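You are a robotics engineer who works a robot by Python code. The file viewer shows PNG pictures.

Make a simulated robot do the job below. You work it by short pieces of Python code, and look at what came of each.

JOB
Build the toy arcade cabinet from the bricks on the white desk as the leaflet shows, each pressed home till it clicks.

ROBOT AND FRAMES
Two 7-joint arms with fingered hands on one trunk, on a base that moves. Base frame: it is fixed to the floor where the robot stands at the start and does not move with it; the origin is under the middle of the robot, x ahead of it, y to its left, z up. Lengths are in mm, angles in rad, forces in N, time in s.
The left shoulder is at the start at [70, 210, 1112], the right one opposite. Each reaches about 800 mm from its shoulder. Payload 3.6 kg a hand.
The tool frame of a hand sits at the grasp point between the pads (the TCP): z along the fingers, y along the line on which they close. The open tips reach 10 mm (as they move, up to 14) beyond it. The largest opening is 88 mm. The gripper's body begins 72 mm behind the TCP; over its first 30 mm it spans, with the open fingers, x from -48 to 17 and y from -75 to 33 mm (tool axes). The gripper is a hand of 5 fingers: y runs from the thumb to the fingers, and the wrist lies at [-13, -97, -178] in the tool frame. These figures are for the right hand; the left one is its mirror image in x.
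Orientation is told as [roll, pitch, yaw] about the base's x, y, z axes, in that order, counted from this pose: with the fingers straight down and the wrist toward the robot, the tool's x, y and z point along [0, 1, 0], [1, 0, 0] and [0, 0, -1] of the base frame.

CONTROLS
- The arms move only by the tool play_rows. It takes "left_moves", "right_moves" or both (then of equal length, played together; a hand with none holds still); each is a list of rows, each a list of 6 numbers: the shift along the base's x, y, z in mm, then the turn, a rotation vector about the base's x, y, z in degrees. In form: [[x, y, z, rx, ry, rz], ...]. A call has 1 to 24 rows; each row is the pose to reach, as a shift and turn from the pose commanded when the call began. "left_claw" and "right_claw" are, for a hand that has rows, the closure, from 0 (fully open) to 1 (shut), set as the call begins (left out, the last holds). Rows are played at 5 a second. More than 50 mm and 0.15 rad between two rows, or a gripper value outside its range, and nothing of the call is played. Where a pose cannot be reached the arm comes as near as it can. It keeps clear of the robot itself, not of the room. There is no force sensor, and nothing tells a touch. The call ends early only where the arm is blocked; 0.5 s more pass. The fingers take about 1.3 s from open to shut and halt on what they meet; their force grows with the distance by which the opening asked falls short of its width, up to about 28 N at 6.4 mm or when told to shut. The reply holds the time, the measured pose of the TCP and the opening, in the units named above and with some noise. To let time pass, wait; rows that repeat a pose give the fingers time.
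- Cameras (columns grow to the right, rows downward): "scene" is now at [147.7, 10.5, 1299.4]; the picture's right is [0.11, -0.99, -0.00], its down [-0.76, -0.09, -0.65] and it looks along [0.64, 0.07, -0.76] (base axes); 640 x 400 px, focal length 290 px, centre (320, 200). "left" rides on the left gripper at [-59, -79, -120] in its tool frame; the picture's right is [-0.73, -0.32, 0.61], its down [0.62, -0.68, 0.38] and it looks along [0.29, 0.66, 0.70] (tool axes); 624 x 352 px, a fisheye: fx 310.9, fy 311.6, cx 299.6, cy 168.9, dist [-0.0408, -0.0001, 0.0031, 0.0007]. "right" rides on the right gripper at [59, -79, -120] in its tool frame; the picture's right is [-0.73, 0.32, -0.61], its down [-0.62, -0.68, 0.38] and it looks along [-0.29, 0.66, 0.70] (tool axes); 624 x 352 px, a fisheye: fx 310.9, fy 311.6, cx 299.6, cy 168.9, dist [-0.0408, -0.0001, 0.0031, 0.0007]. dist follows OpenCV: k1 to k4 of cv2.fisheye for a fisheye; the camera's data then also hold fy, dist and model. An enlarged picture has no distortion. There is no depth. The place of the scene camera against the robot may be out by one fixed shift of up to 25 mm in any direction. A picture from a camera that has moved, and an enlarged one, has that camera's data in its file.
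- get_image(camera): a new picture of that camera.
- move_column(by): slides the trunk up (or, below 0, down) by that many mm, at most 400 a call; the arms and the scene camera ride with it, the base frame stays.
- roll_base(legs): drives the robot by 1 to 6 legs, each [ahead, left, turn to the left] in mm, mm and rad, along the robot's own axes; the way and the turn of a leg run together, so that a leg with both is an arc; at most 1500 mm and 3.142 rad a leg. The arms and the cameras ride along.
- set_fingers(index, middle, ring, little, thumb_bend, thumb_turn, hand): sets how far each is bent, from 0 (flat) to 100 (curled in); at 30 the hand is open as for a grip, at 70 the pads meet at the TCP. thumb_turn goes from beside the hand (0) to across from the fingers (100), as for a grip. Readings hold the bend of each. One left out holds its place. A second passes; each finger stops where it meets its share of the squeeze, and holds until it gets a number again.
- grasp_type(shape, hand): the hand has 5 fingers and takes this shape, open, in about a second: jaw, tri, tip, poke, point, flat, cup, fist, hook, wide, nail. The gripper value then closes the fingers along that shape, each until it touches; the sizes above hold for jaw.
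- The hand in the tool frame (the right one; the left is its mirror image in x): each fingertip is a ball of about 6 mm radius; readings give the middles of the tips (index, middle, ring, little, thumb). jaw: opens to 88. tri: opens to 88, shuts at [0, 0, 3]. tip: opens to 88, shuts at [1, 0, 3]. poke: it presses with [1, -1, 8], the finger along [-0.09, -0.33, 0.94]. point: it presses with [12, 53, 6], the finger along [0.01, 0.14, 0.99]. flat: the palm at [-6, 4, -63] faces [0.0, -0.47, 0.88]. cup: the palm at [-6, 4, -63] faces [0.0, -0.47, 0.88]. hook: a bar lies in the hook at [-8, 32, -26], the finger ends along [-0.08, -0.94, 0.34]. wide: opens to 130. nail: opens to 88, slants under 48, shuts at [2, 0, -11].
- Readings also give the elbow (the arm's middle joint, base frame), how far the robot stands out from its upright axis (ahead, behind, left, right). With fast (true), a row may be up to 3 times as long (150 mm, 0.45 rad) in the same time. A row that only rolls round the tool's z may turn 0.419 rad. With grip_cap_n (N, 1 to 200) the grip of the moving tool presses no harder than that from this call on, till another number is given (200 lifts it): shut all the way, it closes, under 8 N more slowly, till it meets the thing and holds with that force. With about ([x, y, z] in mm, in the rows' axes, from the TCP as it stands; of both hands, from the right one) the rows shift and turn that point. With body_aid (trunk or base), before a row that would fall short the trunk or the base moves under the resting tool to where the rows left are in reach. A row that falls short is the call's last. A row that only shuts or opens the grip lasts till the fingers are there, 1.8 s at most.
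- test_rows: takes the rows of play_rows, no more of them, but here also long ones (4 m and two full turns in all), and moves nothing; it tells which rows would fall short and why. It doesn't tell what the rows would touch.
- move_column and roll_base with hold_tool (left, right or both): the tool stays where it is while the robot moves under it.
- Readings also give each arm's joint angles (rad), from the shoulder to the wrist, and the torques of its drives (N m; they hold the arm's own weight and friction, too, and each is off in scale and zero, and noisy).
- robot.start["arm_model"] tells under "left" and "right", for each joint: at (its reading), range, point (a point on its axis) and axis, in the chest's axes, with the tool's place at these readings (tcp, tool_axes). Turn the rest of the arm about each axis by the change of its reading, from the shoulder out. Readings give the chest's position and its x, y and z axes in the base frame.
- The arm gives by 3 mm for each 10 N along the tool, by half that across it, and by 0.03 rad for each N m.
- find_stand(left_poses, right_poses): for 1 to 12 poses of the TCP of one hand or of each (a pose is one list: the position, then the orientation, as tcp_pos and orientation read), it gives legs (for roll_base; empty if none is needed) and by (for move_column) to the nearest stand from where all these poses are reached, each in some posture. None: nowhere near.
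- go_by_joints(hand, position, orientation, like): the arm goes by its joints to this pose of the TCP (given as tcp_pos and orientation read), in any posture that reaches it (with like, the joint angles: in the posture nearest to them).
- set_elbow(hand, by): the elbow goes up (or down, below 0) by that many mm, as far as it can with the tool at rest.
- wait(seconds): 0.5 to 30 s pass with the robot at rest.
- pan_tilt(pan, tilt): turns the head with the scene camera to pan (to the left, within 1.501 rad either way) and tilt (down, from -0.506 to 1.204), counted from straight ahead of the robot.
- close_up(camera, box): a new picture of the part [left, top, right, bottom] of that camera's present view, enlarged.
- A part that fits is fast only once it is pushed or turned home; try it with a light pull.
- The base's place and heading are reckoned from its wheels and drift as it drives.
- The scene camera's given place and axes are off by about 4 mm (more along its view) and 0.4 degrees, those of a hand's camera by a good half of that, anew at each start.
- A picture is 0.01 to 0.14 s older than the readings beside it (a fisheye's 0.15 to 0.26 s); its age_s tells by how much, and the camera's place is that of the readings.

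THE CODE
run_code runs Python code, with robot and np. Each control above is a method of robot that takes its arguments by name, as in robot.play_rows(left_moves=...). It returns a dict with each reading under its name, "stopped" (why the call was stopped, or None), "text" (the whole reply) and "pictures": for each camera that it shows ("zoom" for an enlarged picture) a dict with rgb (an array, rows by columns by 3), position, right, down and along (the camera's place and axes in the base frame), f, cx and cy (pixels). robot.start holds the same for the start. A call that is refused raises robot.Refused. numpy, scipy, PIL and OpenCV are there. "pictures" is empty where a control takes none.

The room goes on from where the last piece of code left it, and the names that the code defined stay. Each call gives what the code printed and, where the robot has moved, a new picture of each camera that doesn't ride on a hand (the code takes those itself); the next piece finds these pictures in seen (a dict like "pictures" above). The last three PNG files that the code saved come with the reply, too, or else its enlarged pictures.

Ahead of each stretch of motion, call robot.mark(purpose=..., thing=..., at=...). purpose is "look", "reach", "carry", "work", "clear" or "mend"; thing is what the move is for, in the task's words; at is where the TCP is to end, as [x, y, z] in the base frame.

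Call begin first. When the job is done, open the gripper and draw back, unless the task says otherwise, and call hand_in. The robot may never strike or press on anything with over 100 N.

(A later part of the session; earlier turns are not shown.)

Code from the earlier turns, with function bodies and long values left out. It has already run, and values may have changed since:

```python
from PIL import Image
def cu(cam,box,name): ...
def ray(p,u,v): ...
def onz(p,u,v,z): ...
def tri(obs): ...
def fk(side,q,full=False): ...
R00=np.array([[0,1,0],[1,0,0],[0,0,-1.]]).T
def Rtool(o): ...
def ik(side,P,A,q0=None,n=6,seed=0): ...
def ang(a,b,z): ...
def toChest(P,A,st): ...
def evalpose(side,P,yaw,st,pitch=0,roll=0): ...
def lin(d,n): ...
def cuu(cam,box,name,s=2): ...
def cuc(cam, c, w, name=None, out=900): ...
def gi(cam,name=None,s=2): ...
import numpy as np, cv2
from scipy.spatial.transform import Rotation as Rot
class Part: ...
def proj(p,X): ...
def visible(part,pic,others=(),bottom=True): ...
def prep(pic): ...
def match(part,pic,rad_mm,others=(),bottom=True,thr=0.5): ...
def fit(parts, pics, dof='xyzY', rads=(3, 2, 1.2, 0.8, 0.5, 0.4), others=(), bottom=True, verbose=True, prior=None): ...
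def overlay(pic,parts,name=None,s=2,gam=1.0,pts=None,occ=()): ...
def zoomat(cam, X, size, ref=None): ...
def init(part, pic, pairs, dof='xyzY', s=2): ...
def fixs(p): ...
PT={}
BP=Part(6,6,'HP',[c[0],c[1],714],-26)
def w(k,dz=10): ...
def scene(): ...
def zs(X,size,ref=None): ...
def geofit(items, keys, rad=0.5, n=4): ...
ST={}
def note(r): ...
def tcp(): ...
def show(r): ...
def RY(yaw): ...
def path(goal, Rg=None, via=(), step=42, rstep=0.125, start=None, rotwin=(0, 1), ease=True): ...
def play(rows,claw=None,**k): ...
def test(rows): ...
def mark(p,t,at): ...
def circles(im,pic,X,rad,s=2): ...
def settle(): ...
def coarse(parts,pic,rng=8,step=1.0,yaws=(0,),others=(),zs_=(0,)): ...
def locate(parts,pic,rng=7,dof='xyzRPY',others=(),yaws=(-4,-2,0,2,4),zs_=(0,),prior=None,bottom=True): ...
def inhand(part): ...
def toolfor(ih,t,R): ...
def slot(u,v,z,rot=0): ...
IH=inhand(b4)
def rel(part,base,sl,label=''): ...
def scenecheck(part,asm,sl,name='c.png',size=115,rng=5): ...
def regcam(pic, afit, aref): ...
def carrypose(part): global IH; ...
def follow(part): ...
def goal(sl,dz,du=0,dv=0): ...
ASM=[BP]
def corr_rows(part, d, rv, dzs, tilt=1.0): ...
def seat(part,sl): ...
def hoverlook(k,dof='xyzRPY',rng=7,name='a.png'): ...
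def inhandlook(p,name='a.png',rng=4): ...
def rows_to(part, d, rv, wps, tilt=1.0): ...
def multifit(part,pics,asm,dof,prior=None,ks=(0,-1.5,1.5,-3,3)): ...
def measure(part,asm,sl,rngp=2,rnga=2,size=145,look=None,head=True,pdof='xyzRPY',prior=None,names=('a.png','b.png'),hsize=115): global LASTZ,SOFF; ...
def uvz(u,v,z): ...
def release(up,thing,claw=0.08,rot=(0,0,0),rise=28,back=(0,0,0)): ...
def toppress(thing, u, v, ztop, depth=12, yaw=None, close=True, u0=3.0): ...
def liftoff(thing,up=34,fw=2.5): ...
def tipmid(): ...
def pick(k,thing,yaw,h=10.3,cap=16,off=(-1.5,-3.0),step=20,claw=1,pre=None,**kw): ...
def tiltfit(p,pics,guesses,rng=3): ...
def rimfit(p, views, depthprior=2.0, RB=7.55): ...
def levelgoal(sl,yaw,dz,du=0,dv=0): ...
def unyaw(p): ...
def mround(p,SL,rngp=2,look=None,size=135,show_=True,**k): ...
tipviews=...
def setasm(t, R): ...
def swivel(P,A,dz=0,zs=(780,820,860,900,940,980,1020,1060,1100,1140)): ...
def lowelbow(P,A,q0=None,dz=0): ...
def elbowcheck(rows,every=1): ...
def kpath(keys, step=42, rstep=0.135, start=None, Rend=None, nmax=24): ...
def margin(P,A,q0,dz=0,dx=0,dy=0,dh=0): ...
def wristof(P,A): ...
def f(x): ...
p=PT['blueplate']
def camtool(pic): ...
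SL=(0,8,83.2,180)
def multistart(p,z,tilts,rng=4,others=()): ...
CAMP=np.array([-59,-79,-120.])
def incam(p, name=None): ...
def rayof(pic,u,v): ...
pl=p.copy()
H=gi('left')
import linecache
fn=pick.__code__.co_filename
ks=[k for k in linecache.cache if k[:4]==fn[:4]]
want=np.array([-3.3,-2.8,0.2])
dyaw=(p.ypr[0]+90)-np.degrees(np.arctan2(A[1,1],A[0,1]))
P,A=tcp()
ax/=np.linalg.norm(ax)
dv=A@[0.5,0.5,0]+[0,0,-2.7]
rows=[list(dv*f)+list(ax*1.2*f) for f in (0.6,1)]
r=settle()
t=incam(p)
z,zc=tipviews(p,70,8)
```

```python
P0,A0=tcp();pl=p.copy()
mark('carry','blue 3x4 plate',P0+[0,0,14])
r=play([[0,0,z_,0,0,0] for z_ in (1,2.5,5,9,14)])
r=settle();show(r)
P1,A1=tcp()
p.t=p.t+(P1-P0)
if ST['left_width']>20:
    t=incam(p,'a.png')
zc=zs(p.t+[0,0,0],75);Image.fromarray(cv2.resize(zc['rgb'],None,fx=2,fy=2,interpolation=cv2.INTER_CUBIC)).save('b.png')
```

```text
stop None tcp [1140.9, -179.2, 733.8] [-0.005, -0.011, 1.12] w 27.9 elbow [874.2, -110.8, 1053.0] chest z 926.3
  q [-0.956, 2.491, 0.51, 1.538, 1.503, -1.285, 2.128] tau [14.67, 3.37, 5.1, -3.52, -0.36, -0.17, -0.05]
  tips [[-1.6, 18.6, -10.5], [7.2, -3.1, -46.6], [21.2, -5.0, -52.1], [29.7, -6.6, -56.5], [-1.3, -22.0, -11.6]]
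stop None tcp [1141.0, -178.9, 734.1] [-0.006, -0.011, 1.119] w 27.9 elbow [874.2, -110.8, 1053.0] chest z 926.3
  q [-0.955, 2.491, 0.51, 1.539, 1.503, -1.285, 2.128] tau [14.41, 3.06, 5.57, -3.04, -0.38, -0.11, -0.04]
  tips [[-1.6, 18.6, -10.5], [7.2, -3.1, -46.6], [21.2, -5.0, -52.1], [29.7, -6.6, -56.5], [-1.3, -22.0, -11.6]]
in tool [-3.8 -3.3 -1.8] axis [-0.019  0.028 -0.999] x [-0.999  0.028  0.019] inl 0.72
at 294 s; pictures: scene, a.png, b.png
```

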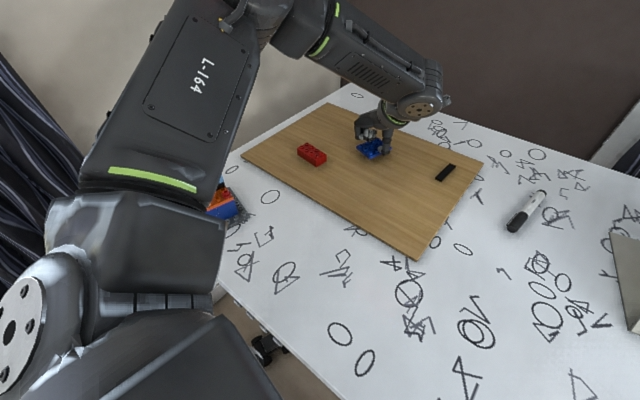

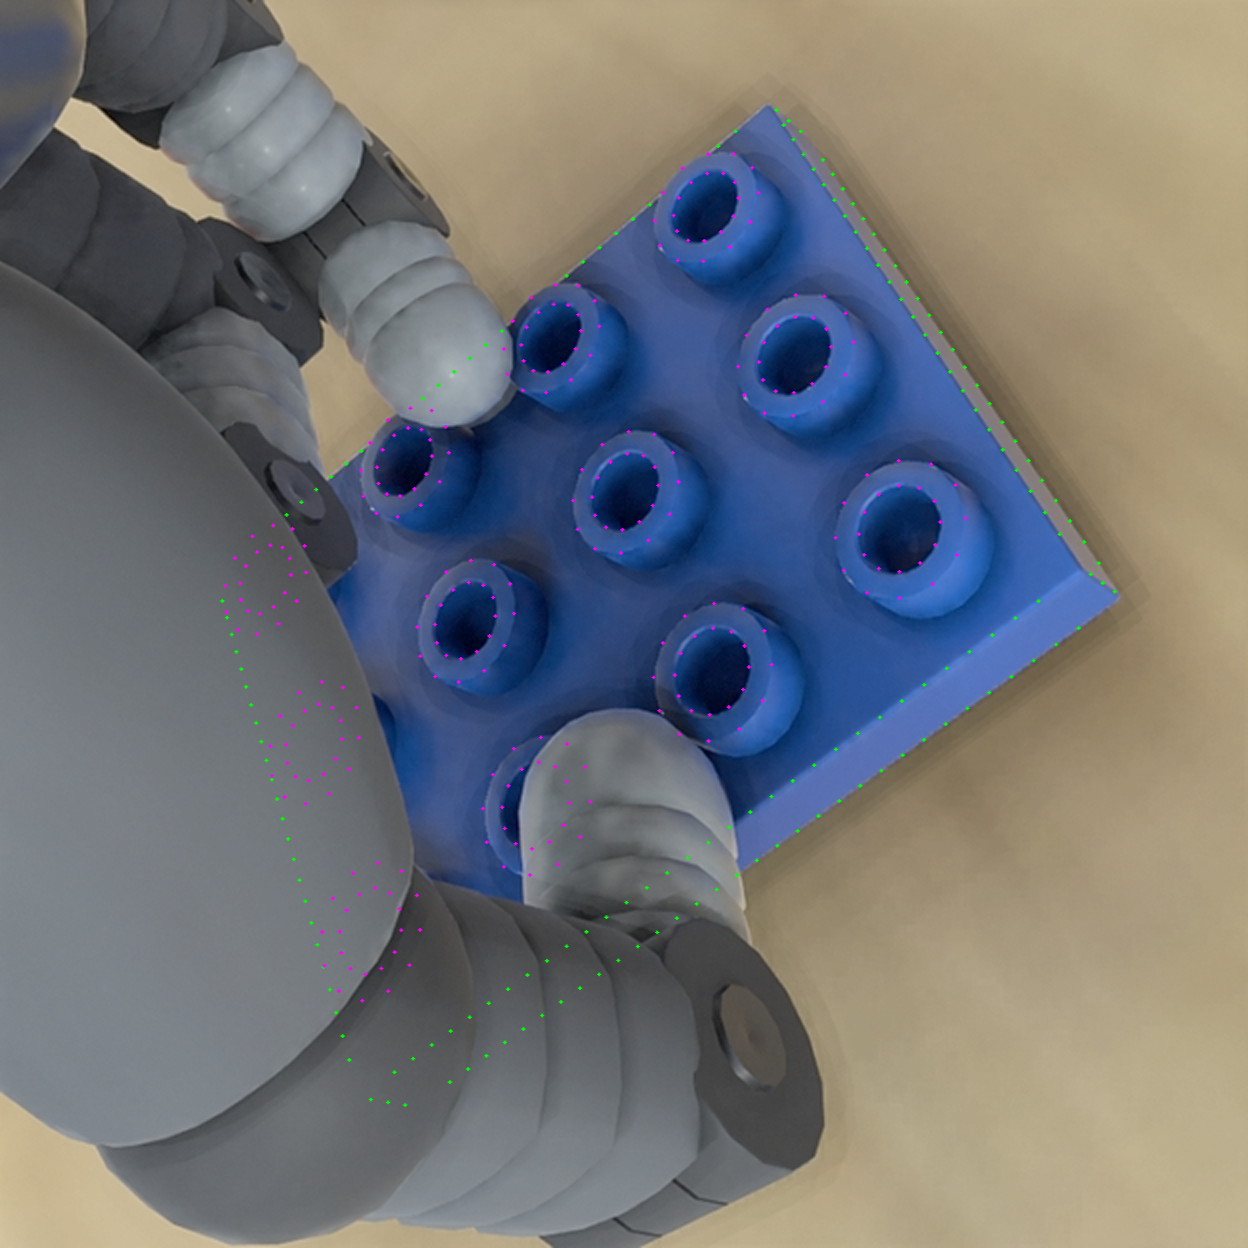

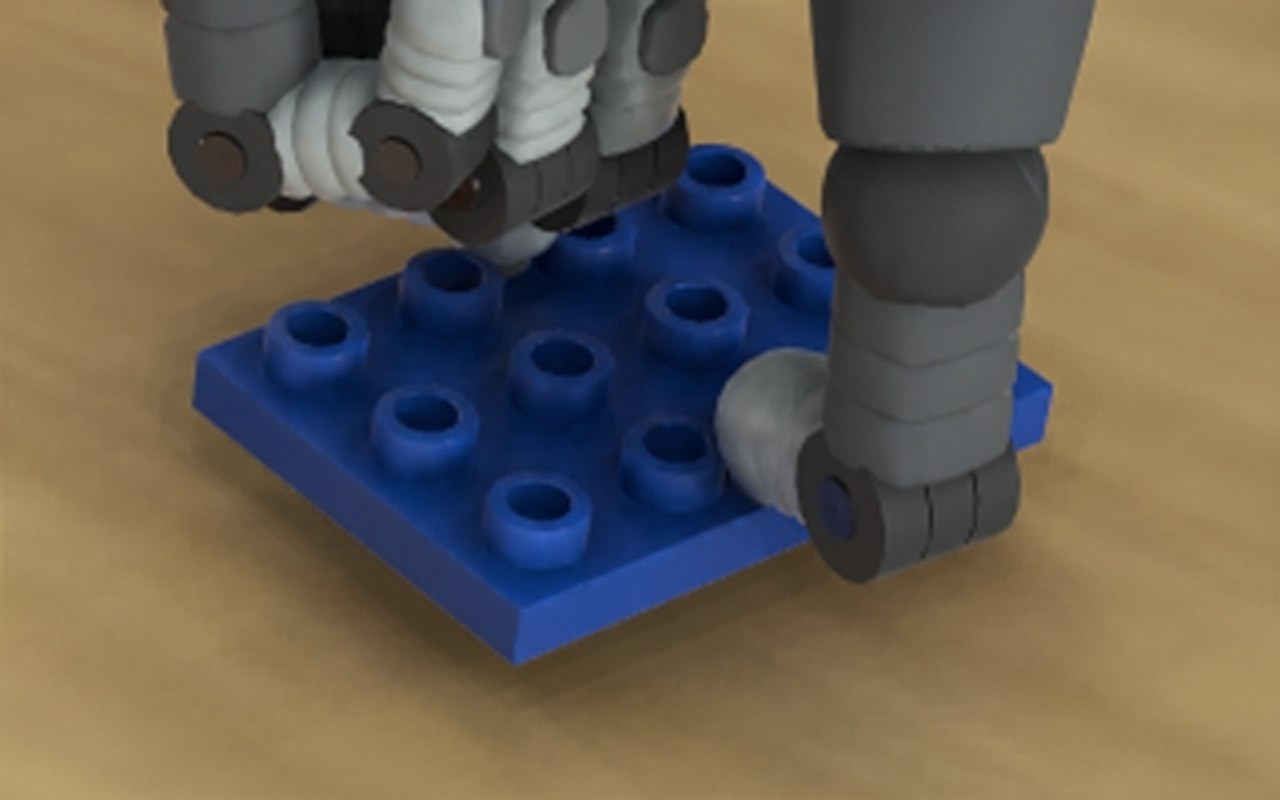

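```python
carrypose(p);print(IH[0].round(1))
g,Ag=goal(SL,15);print(g,Rot.from_matrix(Ag@R00.T).as_euler('xyz',degrees=True))
mark('carry','blue 3x4 plate',g)
r=note(robot.move_column(by=55));show(r);follow(p)
t=incam(p)
P0=tcp()[0]
g=g+[3,5,0]
rows=kpath([(P0+[-75,40,55],20),(g+[105,-65,45],-50),(g+[20,-14,22],-100),(g,-112.5)],Rend=Ag);print(len(rows));test(rows)
```

```text
[-4.4 -4.8 -2.5]
[827.06612785  -8.6738432  810.52049025] [  -1.04817218   -1.35942349 -113.54776755]
stop None tcp [1141.1, -180.5, 788.1] [0.002, -0.015, 1.116] w 27.9 elbow [874.3, -112.6, 1104.5] chest z 979.1
  q [-0.951, 2.499, 0.501, 1.534, 1.513, -1.286, 2.121] tau [15.15, 3.34, 5.16, -3.36, -0.33, -0.26, 0.03]
  tips [[-1.6, 18.6, -10.5], [7.2, -3.1, -46.6], [21.2, -5.0, -52.1], [29.7, -6.6, -56.5], [-1.3, -22.0, -11.6]]
in tool [-3.7 -3.1 -1.6] axis [-0.019  0.026 -0.999] x [-0.999  0.028  0.02 ] inl 0.72
24
every row is in reach
left fingertips at the last pose, as now bent (base frame): [[821.0, -20.0, 823.0], [838.0, -3.0, 858.0], [852.0, -7.0, 864.0], [861.0, -9.0, 868.0], [837.0, 17.0, 823.0]]
at 295 s; pictures: scene, 1028_zoom.png
```

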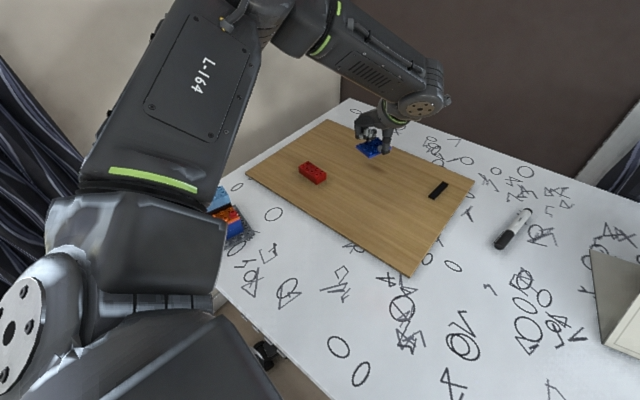

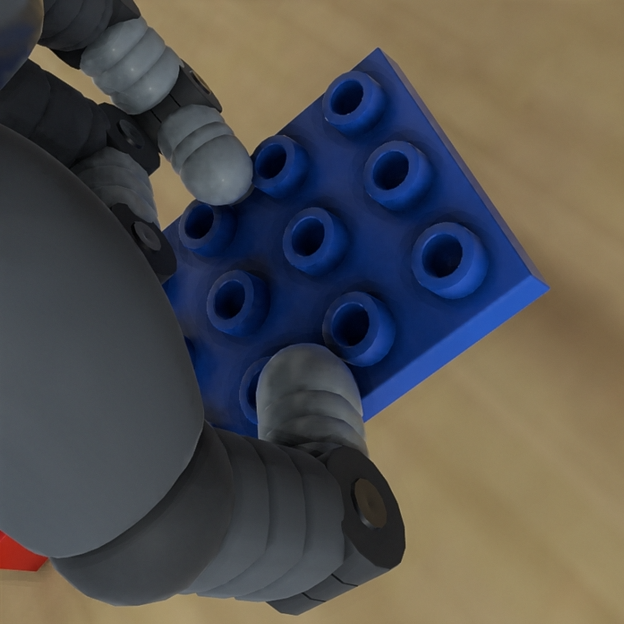

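```python
elbowcheck(rows,2)
R_=np.array(rows);print(np.linalg.norm(np.diff(R_[:,:3],axis=0),axis=1).round(0),np.diff(R_[:,5]).round(1))
```

```text
[1135. -177.  795.] lowest elbow [ 871.  -78. 1080.] [ 2.06  0.8  -2.39  1.57  1.31 -1.41  2.06]
[1111. -164.  818.] lowest elbow [ 837.  -24. 1073.] [ 2.14  1.   -2.32  1.78  1.16 -1.41  1.85]
[1084. -150.  837.] lowest elbow [ 795.   25. 1041.] [ 2.13  1.25 -2.15  1.95  1.06 -1.41  1.53]
[1056. -135.  845.] lowest elbow [753.  56. 987.] [ 1.34  1.46 -1.22  2.07  1.02 -1.41  1.14]
[1027. -120.  849.] lowest elbow [714.  68. 936.] [-0.12  1.37  0.38  2.13  1.1  -1.41  0.71]
[ 998. -104.  852.] lowest elbow [681.  70. 907.] [-0.39  1.24  0.75  2.14  1.28 -1.41  0.31]
[968. -87. 855.] lowest elbow [653.  74. 902.] [-0.59  1.17  1.    2.11  1.51 -1.41 -0.06]
[939. -71. 856.] lowest elbow [628.  81. 918.] [-0.84  1.16  1.22  2.05  1.76 -1.41 -0.42]
[912. -55. 854.] lowest elbow [606.  88. 952.] [ 1.95  1.98 -1.68  1.99  2.01 -1.41 -0.8 ]
[885. -40. 847.] lowest elbow [ 593.   90. 1002.] [ 1.5   2.   -1.42  1.93  2.24 -1.41 -1.2 ]
[860. -24. 837.] lowest elbow [ 596.   81. 1063.] [ 1.02  2.06 -1.2   1.88  2.44 -1.41 -1.65]
[836.  -8. 819.] lowest elbow [ 616.   67. 1107.] [ 0.66  2.12 -1.1   1.86  2.55 -1.41 -2.05]
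[17. 19. 18. 17. 16. 16. 16. 17. 17. 17. 17. 17. 17. 16. 16. 16. 16. 16.
 16. 16. 17. 17. 11.] [-6.6 -7.8 -7.8 -7.8 -7.8 -7.8 -7.8 -7.8 -7.8 -7.8 -7.8 -7.8 -7.8 -7.8
 -7.8 -7.8 -7.8 -7.8 -7.8 -7.8 -7.8 -6.6 -3.9]
at 295 s; pictures: none, as the robot has not moved
```

```python
mark('carry','blue 3x4 plate',g)
r=play(rows);r=settle();show(r);follow(p)
t=incam(p)
d,rv=measure(p,ASM,SL,rngp=1,rnga=7,look=BP.t+uvz(0,0,62),size=150)
```

```text
stop None tcp [828.9, -4.3, 810.4] [-0.022, -0.02, -1.979] w 0.2 elbow [624.7, 58.1, 1120.8] chest z 981.0
  q [0.524, 2.182, -1.056, 1.868, 2.611, -1.407, -2.187] tau [3.3, 10.34, 6.12, -2.36, 0.33, -0.18, 0.07]
  tips [[-4.1, 2.9, -10.9], [6.8, -2.1, -49.9], [21.4, -4.3, -54.9], [31.2, -5.1, -59.3], [-1.6, -5.9, -11.4]]
stop None tcp [828.8, -4.3, 810.5] [-0.022, -0.02, -1.979] w 0.2 elbow [624.7, 58.1, 1120.8] chest z 981.0
  q [0.525, 2.182, -1.056, 1.868, 2.611, -1.405, -2.187] tau [2.14, 9.72, 6.16, -2.15, 0.4, -0.25, -0.01]
  tips [[-4.1, 2.9, -10.9], [6.8, -2.1, -49.9], [21.4, -4.3, -54.9], [31.2, -5.1, -59.3], [-1.6, -5.9, -11.4]]
in tool [-7.4 -2.8 -2.8] axis [ 0.022  0.012 -1.   ] x [-0.999  0.027 -0.021] inl 0.31
fit pos [825.37  -5.88 714.62] yaw,pitch,roll [-21.98  -0.16  -0.15] inl 0.84 med 0.089 N 1116 sd [0.03 0.04 0.11 0.04 0.04 0.03]
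head inl 0.72 [-0.3 -5.9 -2. ]
joint pos [822.58  -1.19 810.07] yaw,pitch,roll [158.79  -1.57   1.88] inl 0.33 med 0.156
=> off u,v,z [-4.08 -4.94 12.27] rot about u,v,z [-1.74  1.72  0.8 ]
at 301 s; pictures: scene, b.png, a.png
```

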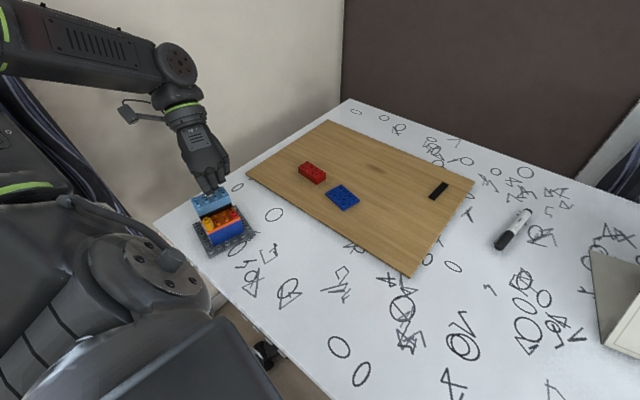

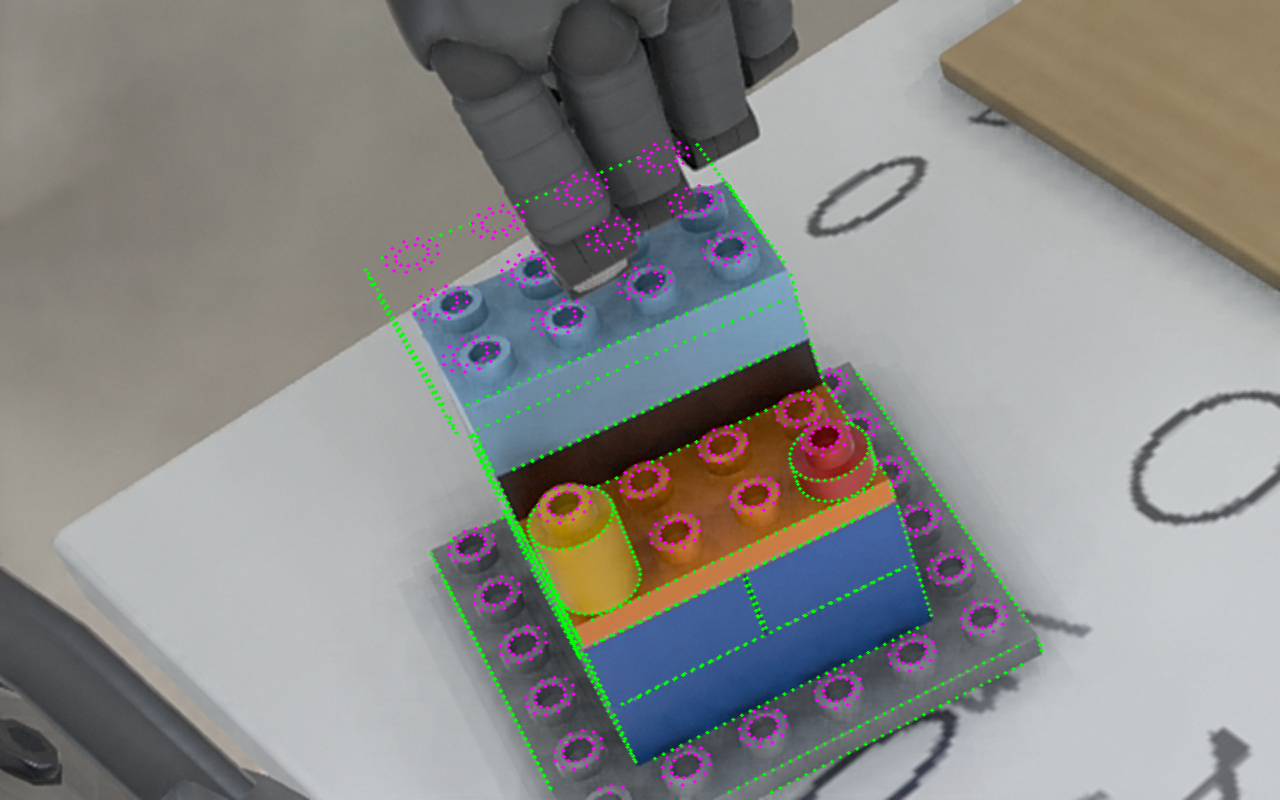

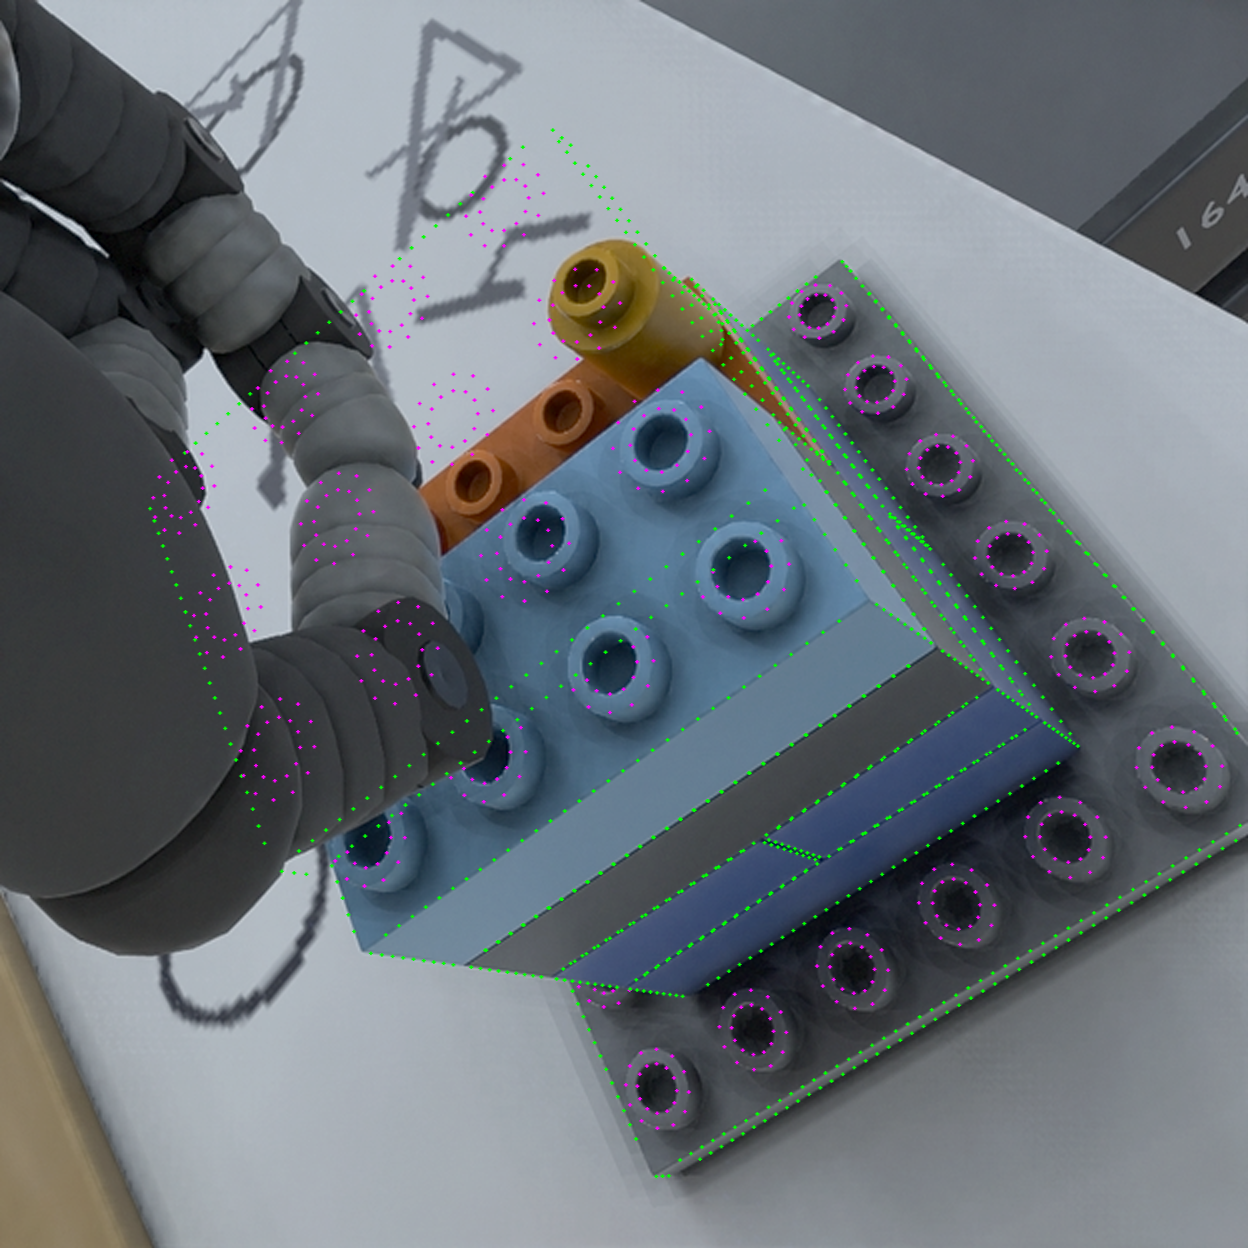

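```python
S=robot.get_image(camera='scene')['pictures']['scene']
X=onz(S,342,197,730);print(X)
zc=zs(X,230);Image.fromarray(zc['rgb']).resize((1280,800),Image.BICUBIC).save('b.png');ZB=zc
z2=zs(X,100)
p.t=np.array([X[0],X[1],723.]);p.R=np.eye(3)
best=None
for y0 in range(-90,90,10):
    q=p.copy();q.R=Rot.from_euler('z',y0,degrees=True).as_matrix()
    coarse(q,z2,6,1.5,(-3,0,3));s=fit(q,[z2],'xyY',rads=(2,1.5,1,0.7),verbose=False)
    if best is None or s['inl']>best[0]: best=(s['inl'],q)
p.t,p.R=best[1].t,best[1].R;fit(p,[z2],'xyzY',rads=(1,0.7,0.5));overlay(z2,[p],'a.png',gam=0.7)
gi('left','c.png')
```

```text
[1018.10108209 -162.08427016  730.        ]
fit pos [1022.05 -160.59  721.76] yaw,pitch,roll [-20.1   0.    0. ] inl 0.65 med 0.071 N 464 sd [0.74 0.38 0.8  0.12]
at 301 s; pictures: b.png, a.png, c.png
```

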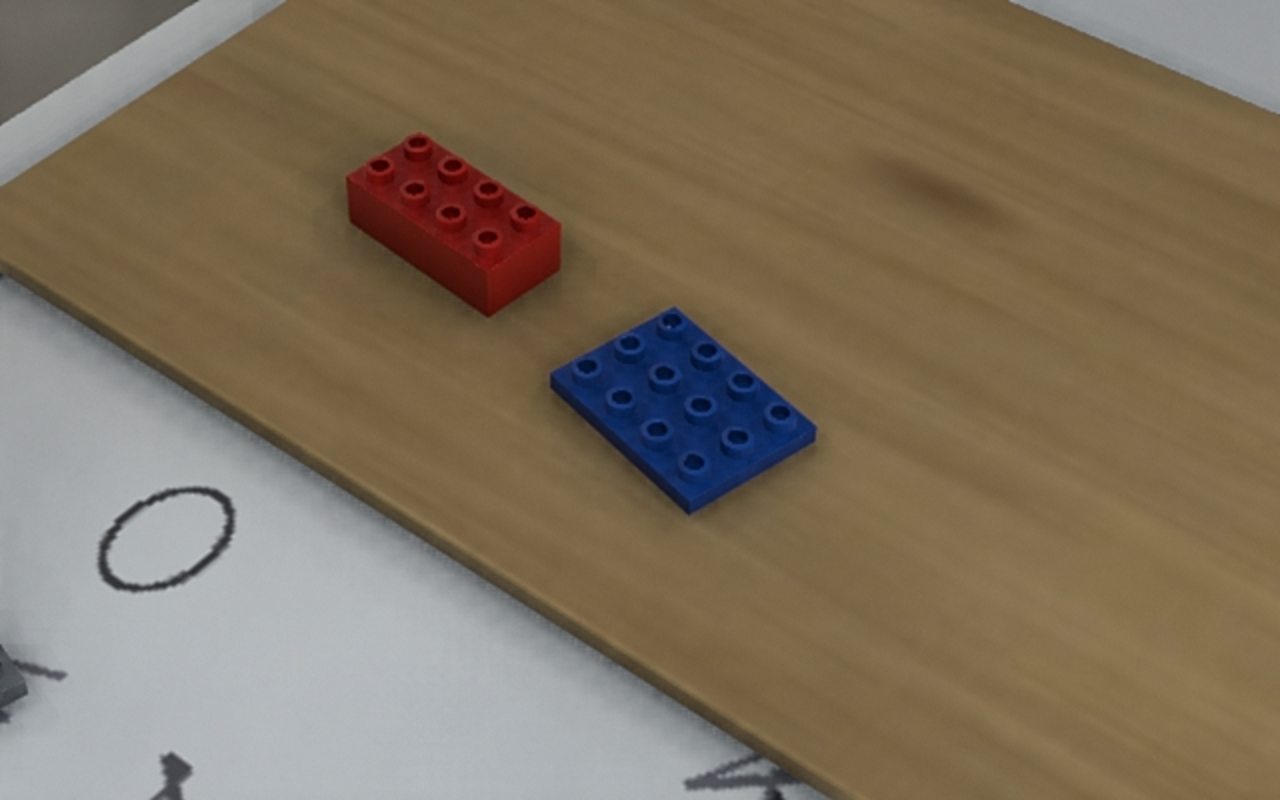

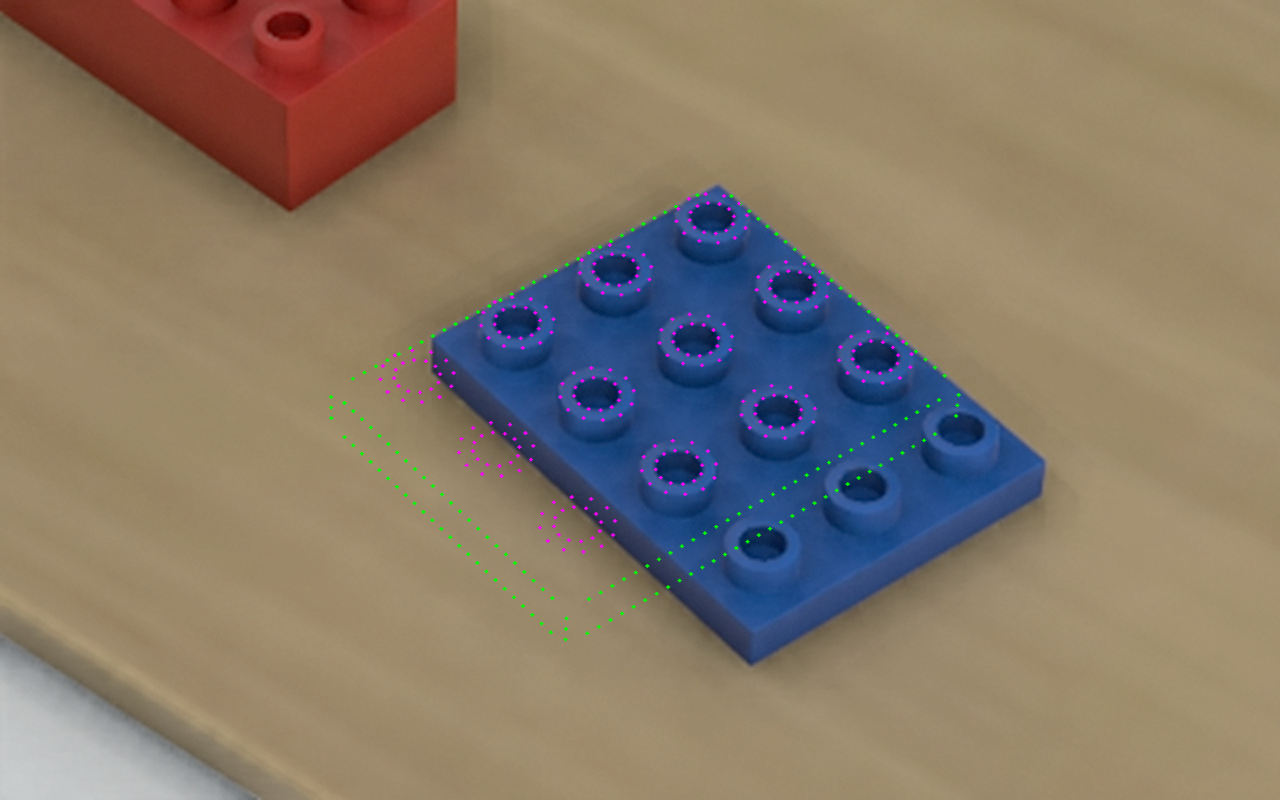

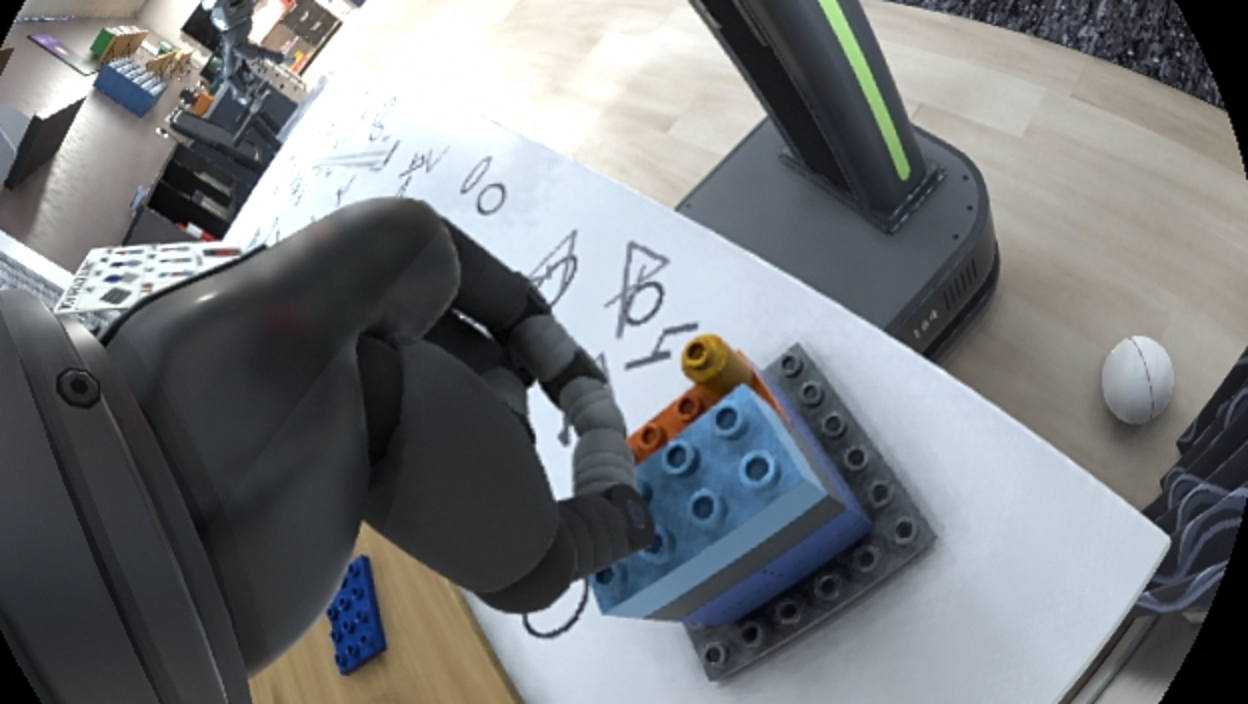

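```python
p.t=p.t+p.R@[8,-8,0];p.R=Rot.from_euler('z',69.9,degrees=True).as_matrix()
fit(p,[z2],'xyzY',rads=(1.5,1,0.7,0.5))
rd=PT['red'].copy();zr=zs(rd.t+[0,0,10],100);locate(rd,zr,rng=8,dof='xyzY');print(PT['red'],rd)
zb=rd.t[2]
for px in ((60,292),(420,520),(800,772)):
    print(px,onz(ZB,px[0]/2,px[1]/2,p.t[2]).round(1))
ze=zs(np.array([950,-160,722.]),110);Image.fromarray(ze['rgb']).resize((1280,800),Image.BICUBIC).save('b.png');ZE=ze
```

```text
fit pos [1026.04 -171.2   722.56] yaw,pitch,roll [69.86  0.    0.  ] inl 0.92 med 0.053 N 462 sd [0.42 0.21 0.47 0.08]
fit pos [1052.8   -73.59  721.5 ] yaw,pitch,roll [77.64  0.    0.  ] inl 0.91 med 0.074 N 352 sd [0.61 0.42 0.62 0.12]
pos [1047.49  -72.56  723.97] yaw,pitch,roll [76.46  0.    0.  ] pos [1052.8   -73.59  721.5 ] yaw,pitch,roll [77.64  0.    0.  ]
(60, 292) [968.2  15.  722.6]
(420, 520) [ 950.9 -131.2  722.6]
(800, 772) [ 932.9 -259.2  722.6]
at 301 s; pictures: b.png
```

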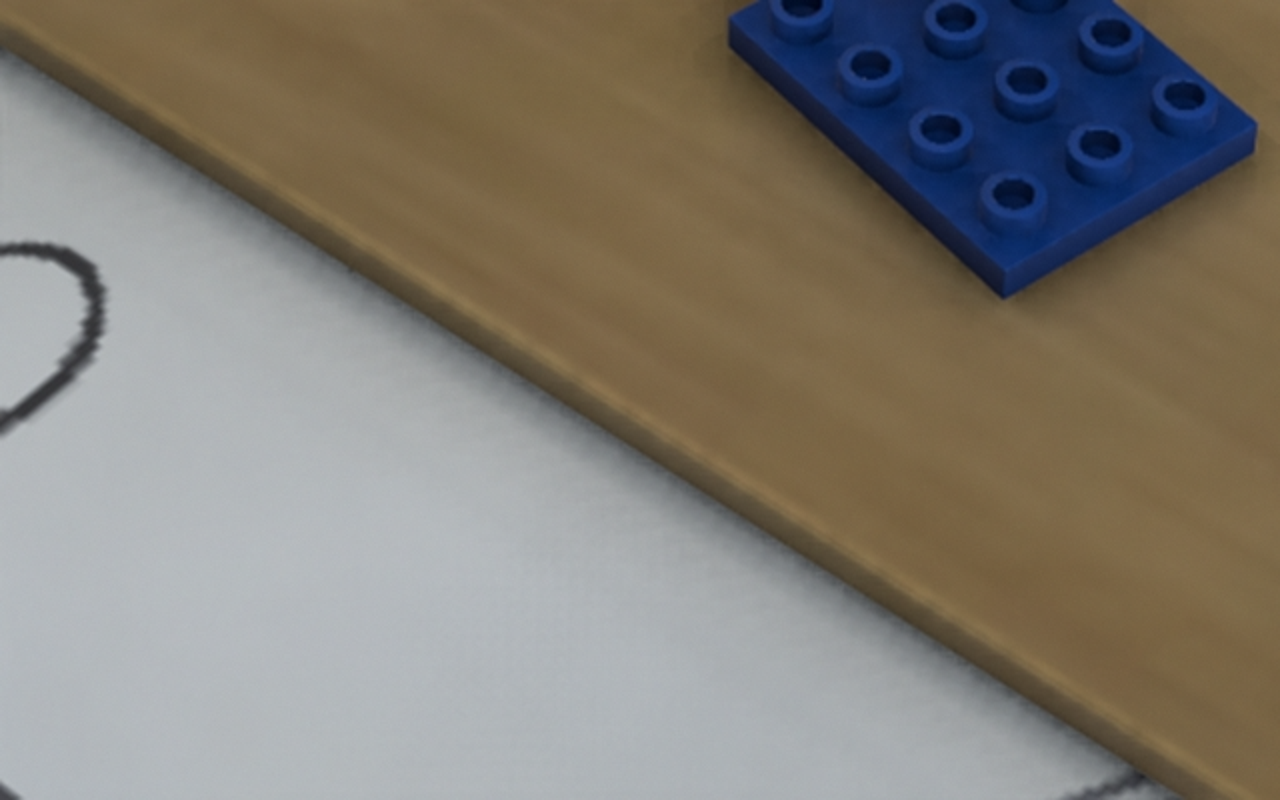

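```python
E0=np.array([onz(ZE,60/2,58/2,722.3),onz(ZE,1200/2,772/2,722.3)]);print(E0.round(1))
pHead=p.copy()
p.t=p.t+[-5.3,1.0,1.9]
yaw=p.ypr[0]-90;A=RY(yaw);WANT=np.array([16.5,-2.5,0])
g=p.t-A@WANT;g[2]=766
P0=tcp()[0];print(g,yaw)
rows=kpath([(P0+[8,-6,16],-108),(P0+[85,-75,22],-72),(g+[-12,10,18],-26),(g,yaw)]);print(len(rows))
A2=RY(-97.3);e=np.array([925.,-185,728])
rvv=lambda A_:list(np.degrees(Rot.from_matrix(A_@tcp()[1].T).as_rotvec()))
ok=test(rows)
test([list(g-P0)+rvv(A),list(g-P0+[0,0,-38])+rvv(A),list((g+e)/2*[1,1,0]+[0,0,729]-P0)+rvv(RY(-60)),list(e-P0)+rvv(A2),list(e-P0+[0,0,-4])+rvv(A2)])
elbowcheck(rows,3)
```

```text
[[ 959.   -51.8  722.3]
 [ 936.3 -254.   722.3]]
[1017.40248427 -186.55154341  766.        ] -20.14206411444559
15
every row is in reach
left fingertips at the last pose, as now bent (base frame): [[1019.0, -191.0, 779.0], [1018.0, -178.0, 818.0], [1021.0, -165.0, 823.0], [1024.0, -155.0, 827.0], [1011.0, -186.0, 780.0]]
every row is in reach
left fingertips at the last pose, as now bent (base frame): [[921.0, -187.0, 737.0], [933.0, -183.0, 776.0], [947.0, -183.0, 781.0], [957.0, -183.0, 785.0], [924.0, -178.0, 738.0]]
[834.  -8. 823.] lowest elbow [ 615.   65. 1114.] [ 0.64  2.14 -1.08  1.87  2.56 -1.41 -2.06]
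[872. -41. 831.] lowest elbow [ 599.   88. 1025.] [ 1.29  2.   -1.35  1.92  2.32 -1.41 -1.45]
[918. -83. 832.] lowest elbow [625.  85. 936.] [-1.01  1.19  1.24  2.01  1.96 -1.41 -0.83]
[ 958. -127.  819.] lowest elbow [663.  63. 876.] [-0.42  1.12  0.75  2.12  1.56 -1.41 -0.31]
[ 999. -170.  790.] lowest elbow [702.  37. 842.] [-0.07  1.04  0.32  2.18  1.12 -1.41  0.17]
at 301 s; pictures: scene
```

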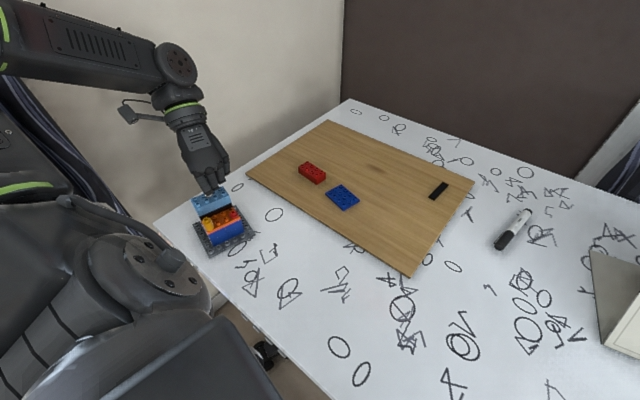

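```python
mark('mend','blue 3x4 plate',g)
r=play(rows)
r=note(robot.grasp_type(shape='tri',hand='left'));show(r)
hoverlook('blueplate',rng=8,name='a.png');gi('left','c.png')
t=incam(p)
```

```text
stop None tcp [1019.2, -187.0, 767.9] [-0.002, 0.0, -0.351] w 0.2 elbow [786.7, -84.2, 1195.0] chest z 980.5
  q [-0.436, 2.56, -0.307, 2.183, 2.824, 0.19, -0.398] tau [9.09, 5.88, 3.77, -2.31, 0.07, 0.66, -0.01]
  tips [[-4.1, 2.9, -10.9], [6.8, -2.1, -49.9], [21.4, -4.3, -54.9], [31.2, -5.1, -59.3], [-1.6, -5.9, -11.4]]
stop None tcp [1019.2, -187.1, 767.7] [-0.001, -0.002, -0.354] w 75.2 elbow [786.7, -84.2, 1195.0] chest z 980.5
  q [-0.436, 2.56, -0.307, 2.185, 2.824, 0.192, -0.4] tau [9.71, 5.96, 3.27, -2.51, -0.03, 0.5, -0.03]
  tips [[-7.2, 47.9, 2.1], [6.9, 41.4, 3.8], [21.1, -6.0, -47.1], [31.6, -6.1, -54.9], [-0.8, -46.8, 2.6]]
fit pos [1023.88 -170.35  724.13] yaw,pitch,roll [69.83 -0.16  0.17] inl 0.69 med 0.033 N 465 sd [0.18 0.07 0.29 0.29 0.24 0.12]
in tool [18.1 -2.3 44.9] axis [-0.003  0.004 -1.   ] x [ 1.    -0.005 -0.003] inl 0.67
at 306 s; pictures: scene, a.png, c.png
```

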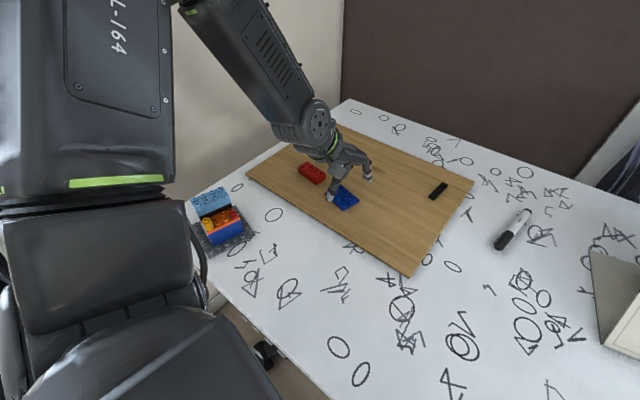

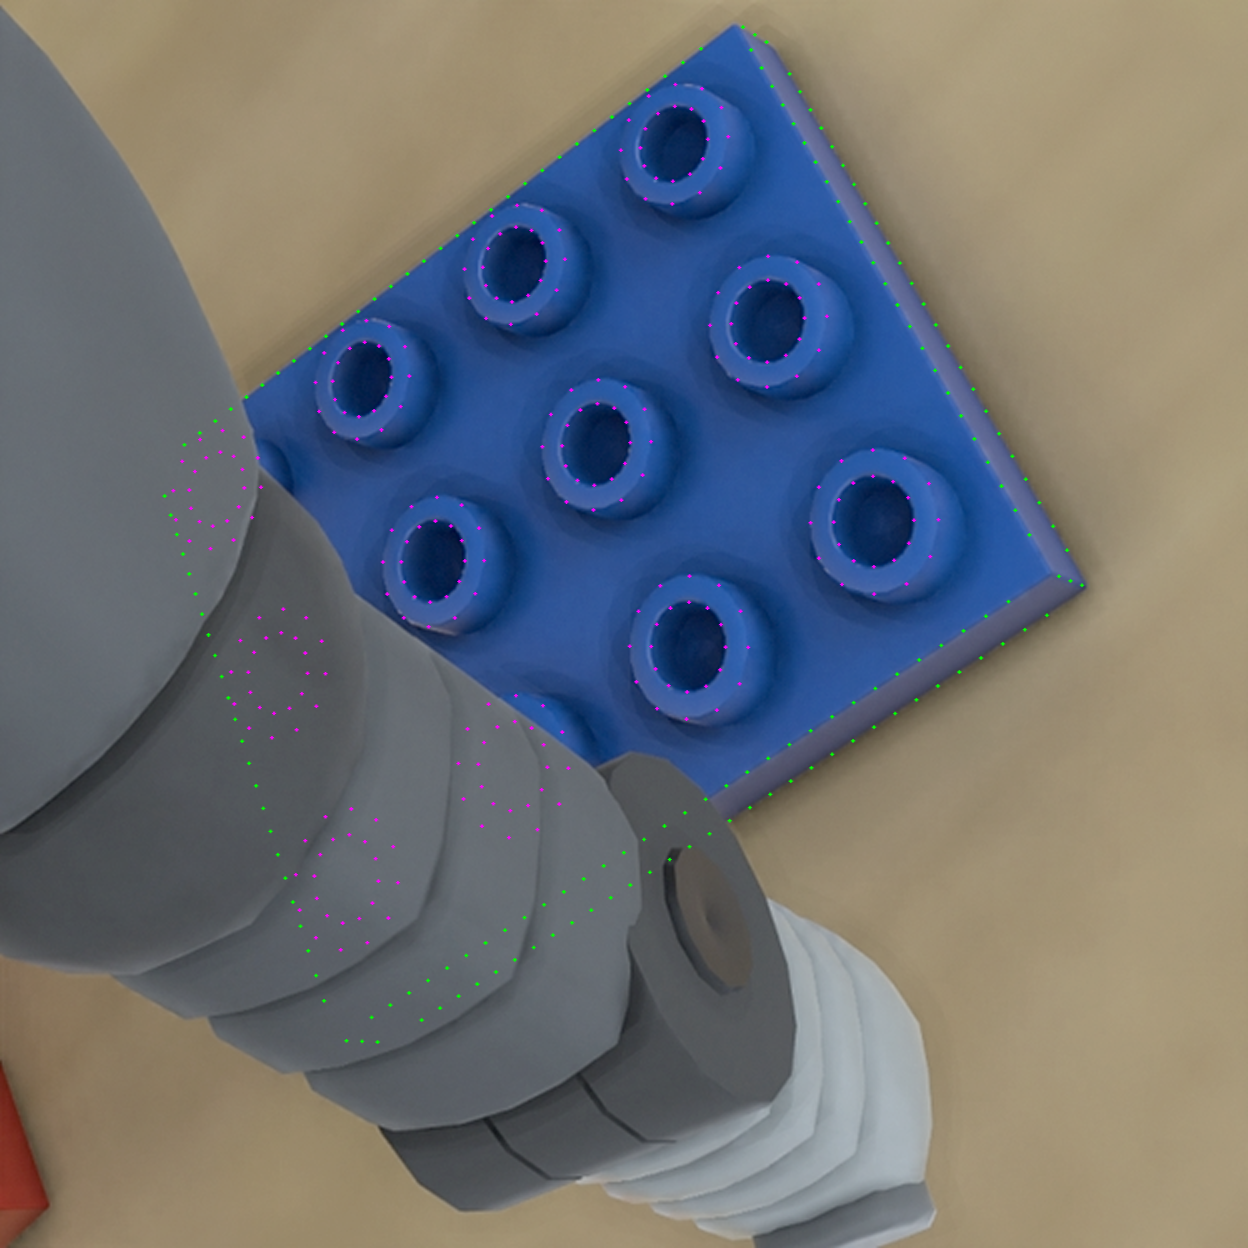

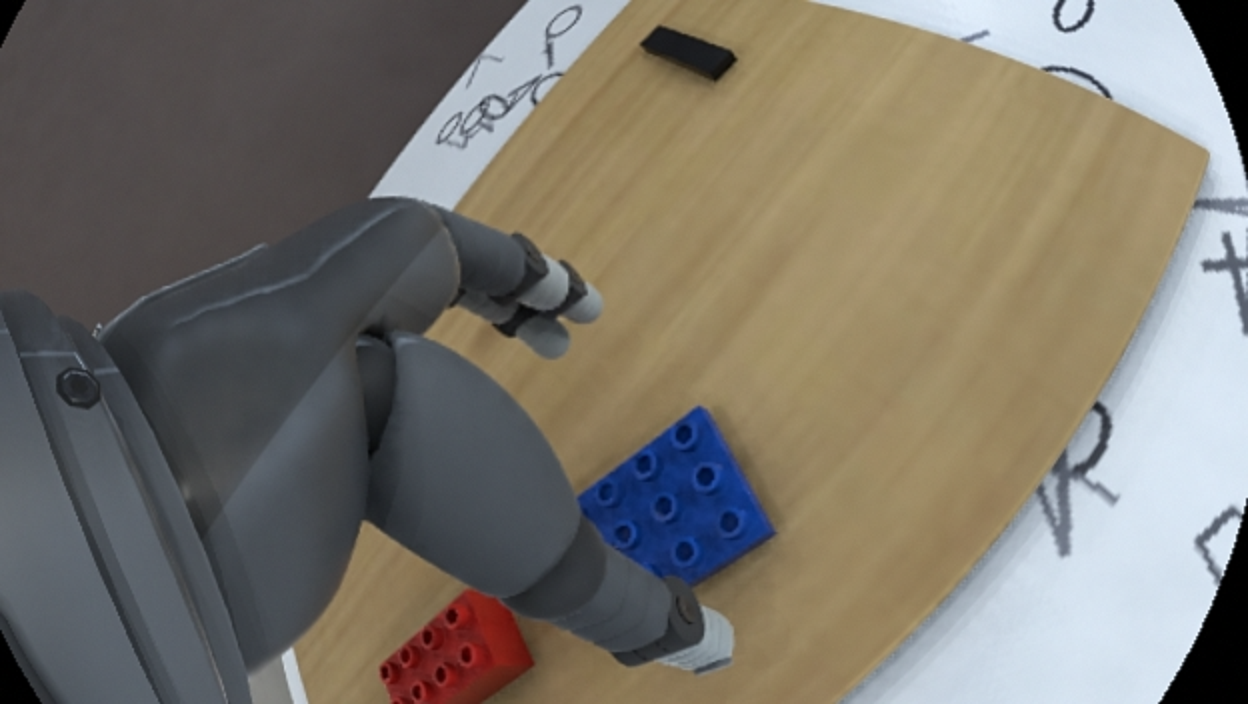

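```python
P,A=tcp();want=np.array([15.5,-2.6,9.0]);dv=A@(t-want)
rows=[list(dv*[f,f,g_])+[0,0,0] for f,g_ in ((0.4,0.12),(0.8,0.38),(1,0.66),(1,0.87),(1,0.97),(1,1))]
mark('reach','blue 3x4 plate',P+dv)
r=play(rows,claw=0.33);r=settle();show(r)
t=incam(p,'c.png');B2=np.array([-2.6,-2.75,-4.0])
print('tips rel plate',(np.array(ST['left_fingertips'])[[0,1,4]]+B2-t).round(1))
def tipviews3(p,size=70,hz=6,idx=(0,1,4)):
    H=gi('left');P,A=tcp();c=P+A@[0,-2.5,0];z=zoomat('left',c,size+15,H);q=p.copy();fit(q,[z],'xyzRPY',rads=(2,1.5,1.0,0.7,0.5),verbose=False);z=regcam(z,q,p)
    tt=A.T@(p.t-np.array(z['position']))+CAMP
    T=p.t+(np.array(ST['left_fingertips'])[list(idx)]+B2-tt)@A.T
    im=np.ascontiguousarray(cv2.resize(z['rgb'],None,fx=2,fy=2,interpolation=cv2.INTER_CUBIC));circles(im,z,T,6);Image.fromarray(im).save('a.png')
    zc=zs(c+[2,0,0],size+25);p3=p.copy();locate(p3,zc,rng=9,dof='xy',yaws=(0,));zc=regcam(zc,p3,p)
    im=np.ascontiguousarray(cv2.resize(zc['rgb'],None,fx=2,fy=2,interpolation=cv2.INTER_CUBIC));circles(im,zc,T,6);Image.fromarray(im).save('b.png')
    return z,zc
z,zc=tipviews3(p)
```

```text
stop None tcp [1019.8, -184.3, 732.4] [-0.001, -0.002, -0.354] w 59.3 elbow [811.7, -80.0, 1171.4] chest z 980.5
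  q [-0.562, 2.512, -0.279, 2.155, 2.793, 0.279, -0.405] tau [9.53, 5.39, 3.31, -2.44, -0.05, 0.65, 0.01]
  tips [[-7.5, 36.0, 3.1], [8.3, 36.6, 3.0], [21.1, -6.0, -47.1], [29.9, -6.6, -52.4], [-0.3, -36.1, 3.7]]
stop None tcp [1019.8, -184.3, 732.3] [-0.001, -0.002, -0.354] w 59.3 elbow [811.7, -80.0, 1171.4] chest z 980.5
  q [-0.562, 2.512, -0.279, 2.155, 2.793, 0.281, -0.405] tau [10.52, 5.89, 3.36, -2.73, -0.04, 0.57, 0.02]
  tips [[-7.5, 36.0, 3.1], [8.3, 36.6, 3.0], [21.1, -6.0, -47.1], [29.9, -6.6, -52.4], [-0.3, -36.1, 3.7]]
in tool [14.8 -2.   7.8] axis [-0.003  0.006 -1.   ] x [ 1.    -0.006 -0.003] inl 0.55
tips rel plate [[-24.9  35.2  -8.7]
 [ -9.1  35.8  -8.8]
 [-17.7 -36.9  -8.1]]
fit pos [1024.04 -172.22  724.83] yaw,pitch,roll [69.87 -0.08  0.21] inl 0.61 med 0.084 N 462 sd [0.04 0.05]
at 308 s; pictures: scene, c.png, a.png, b.png
```

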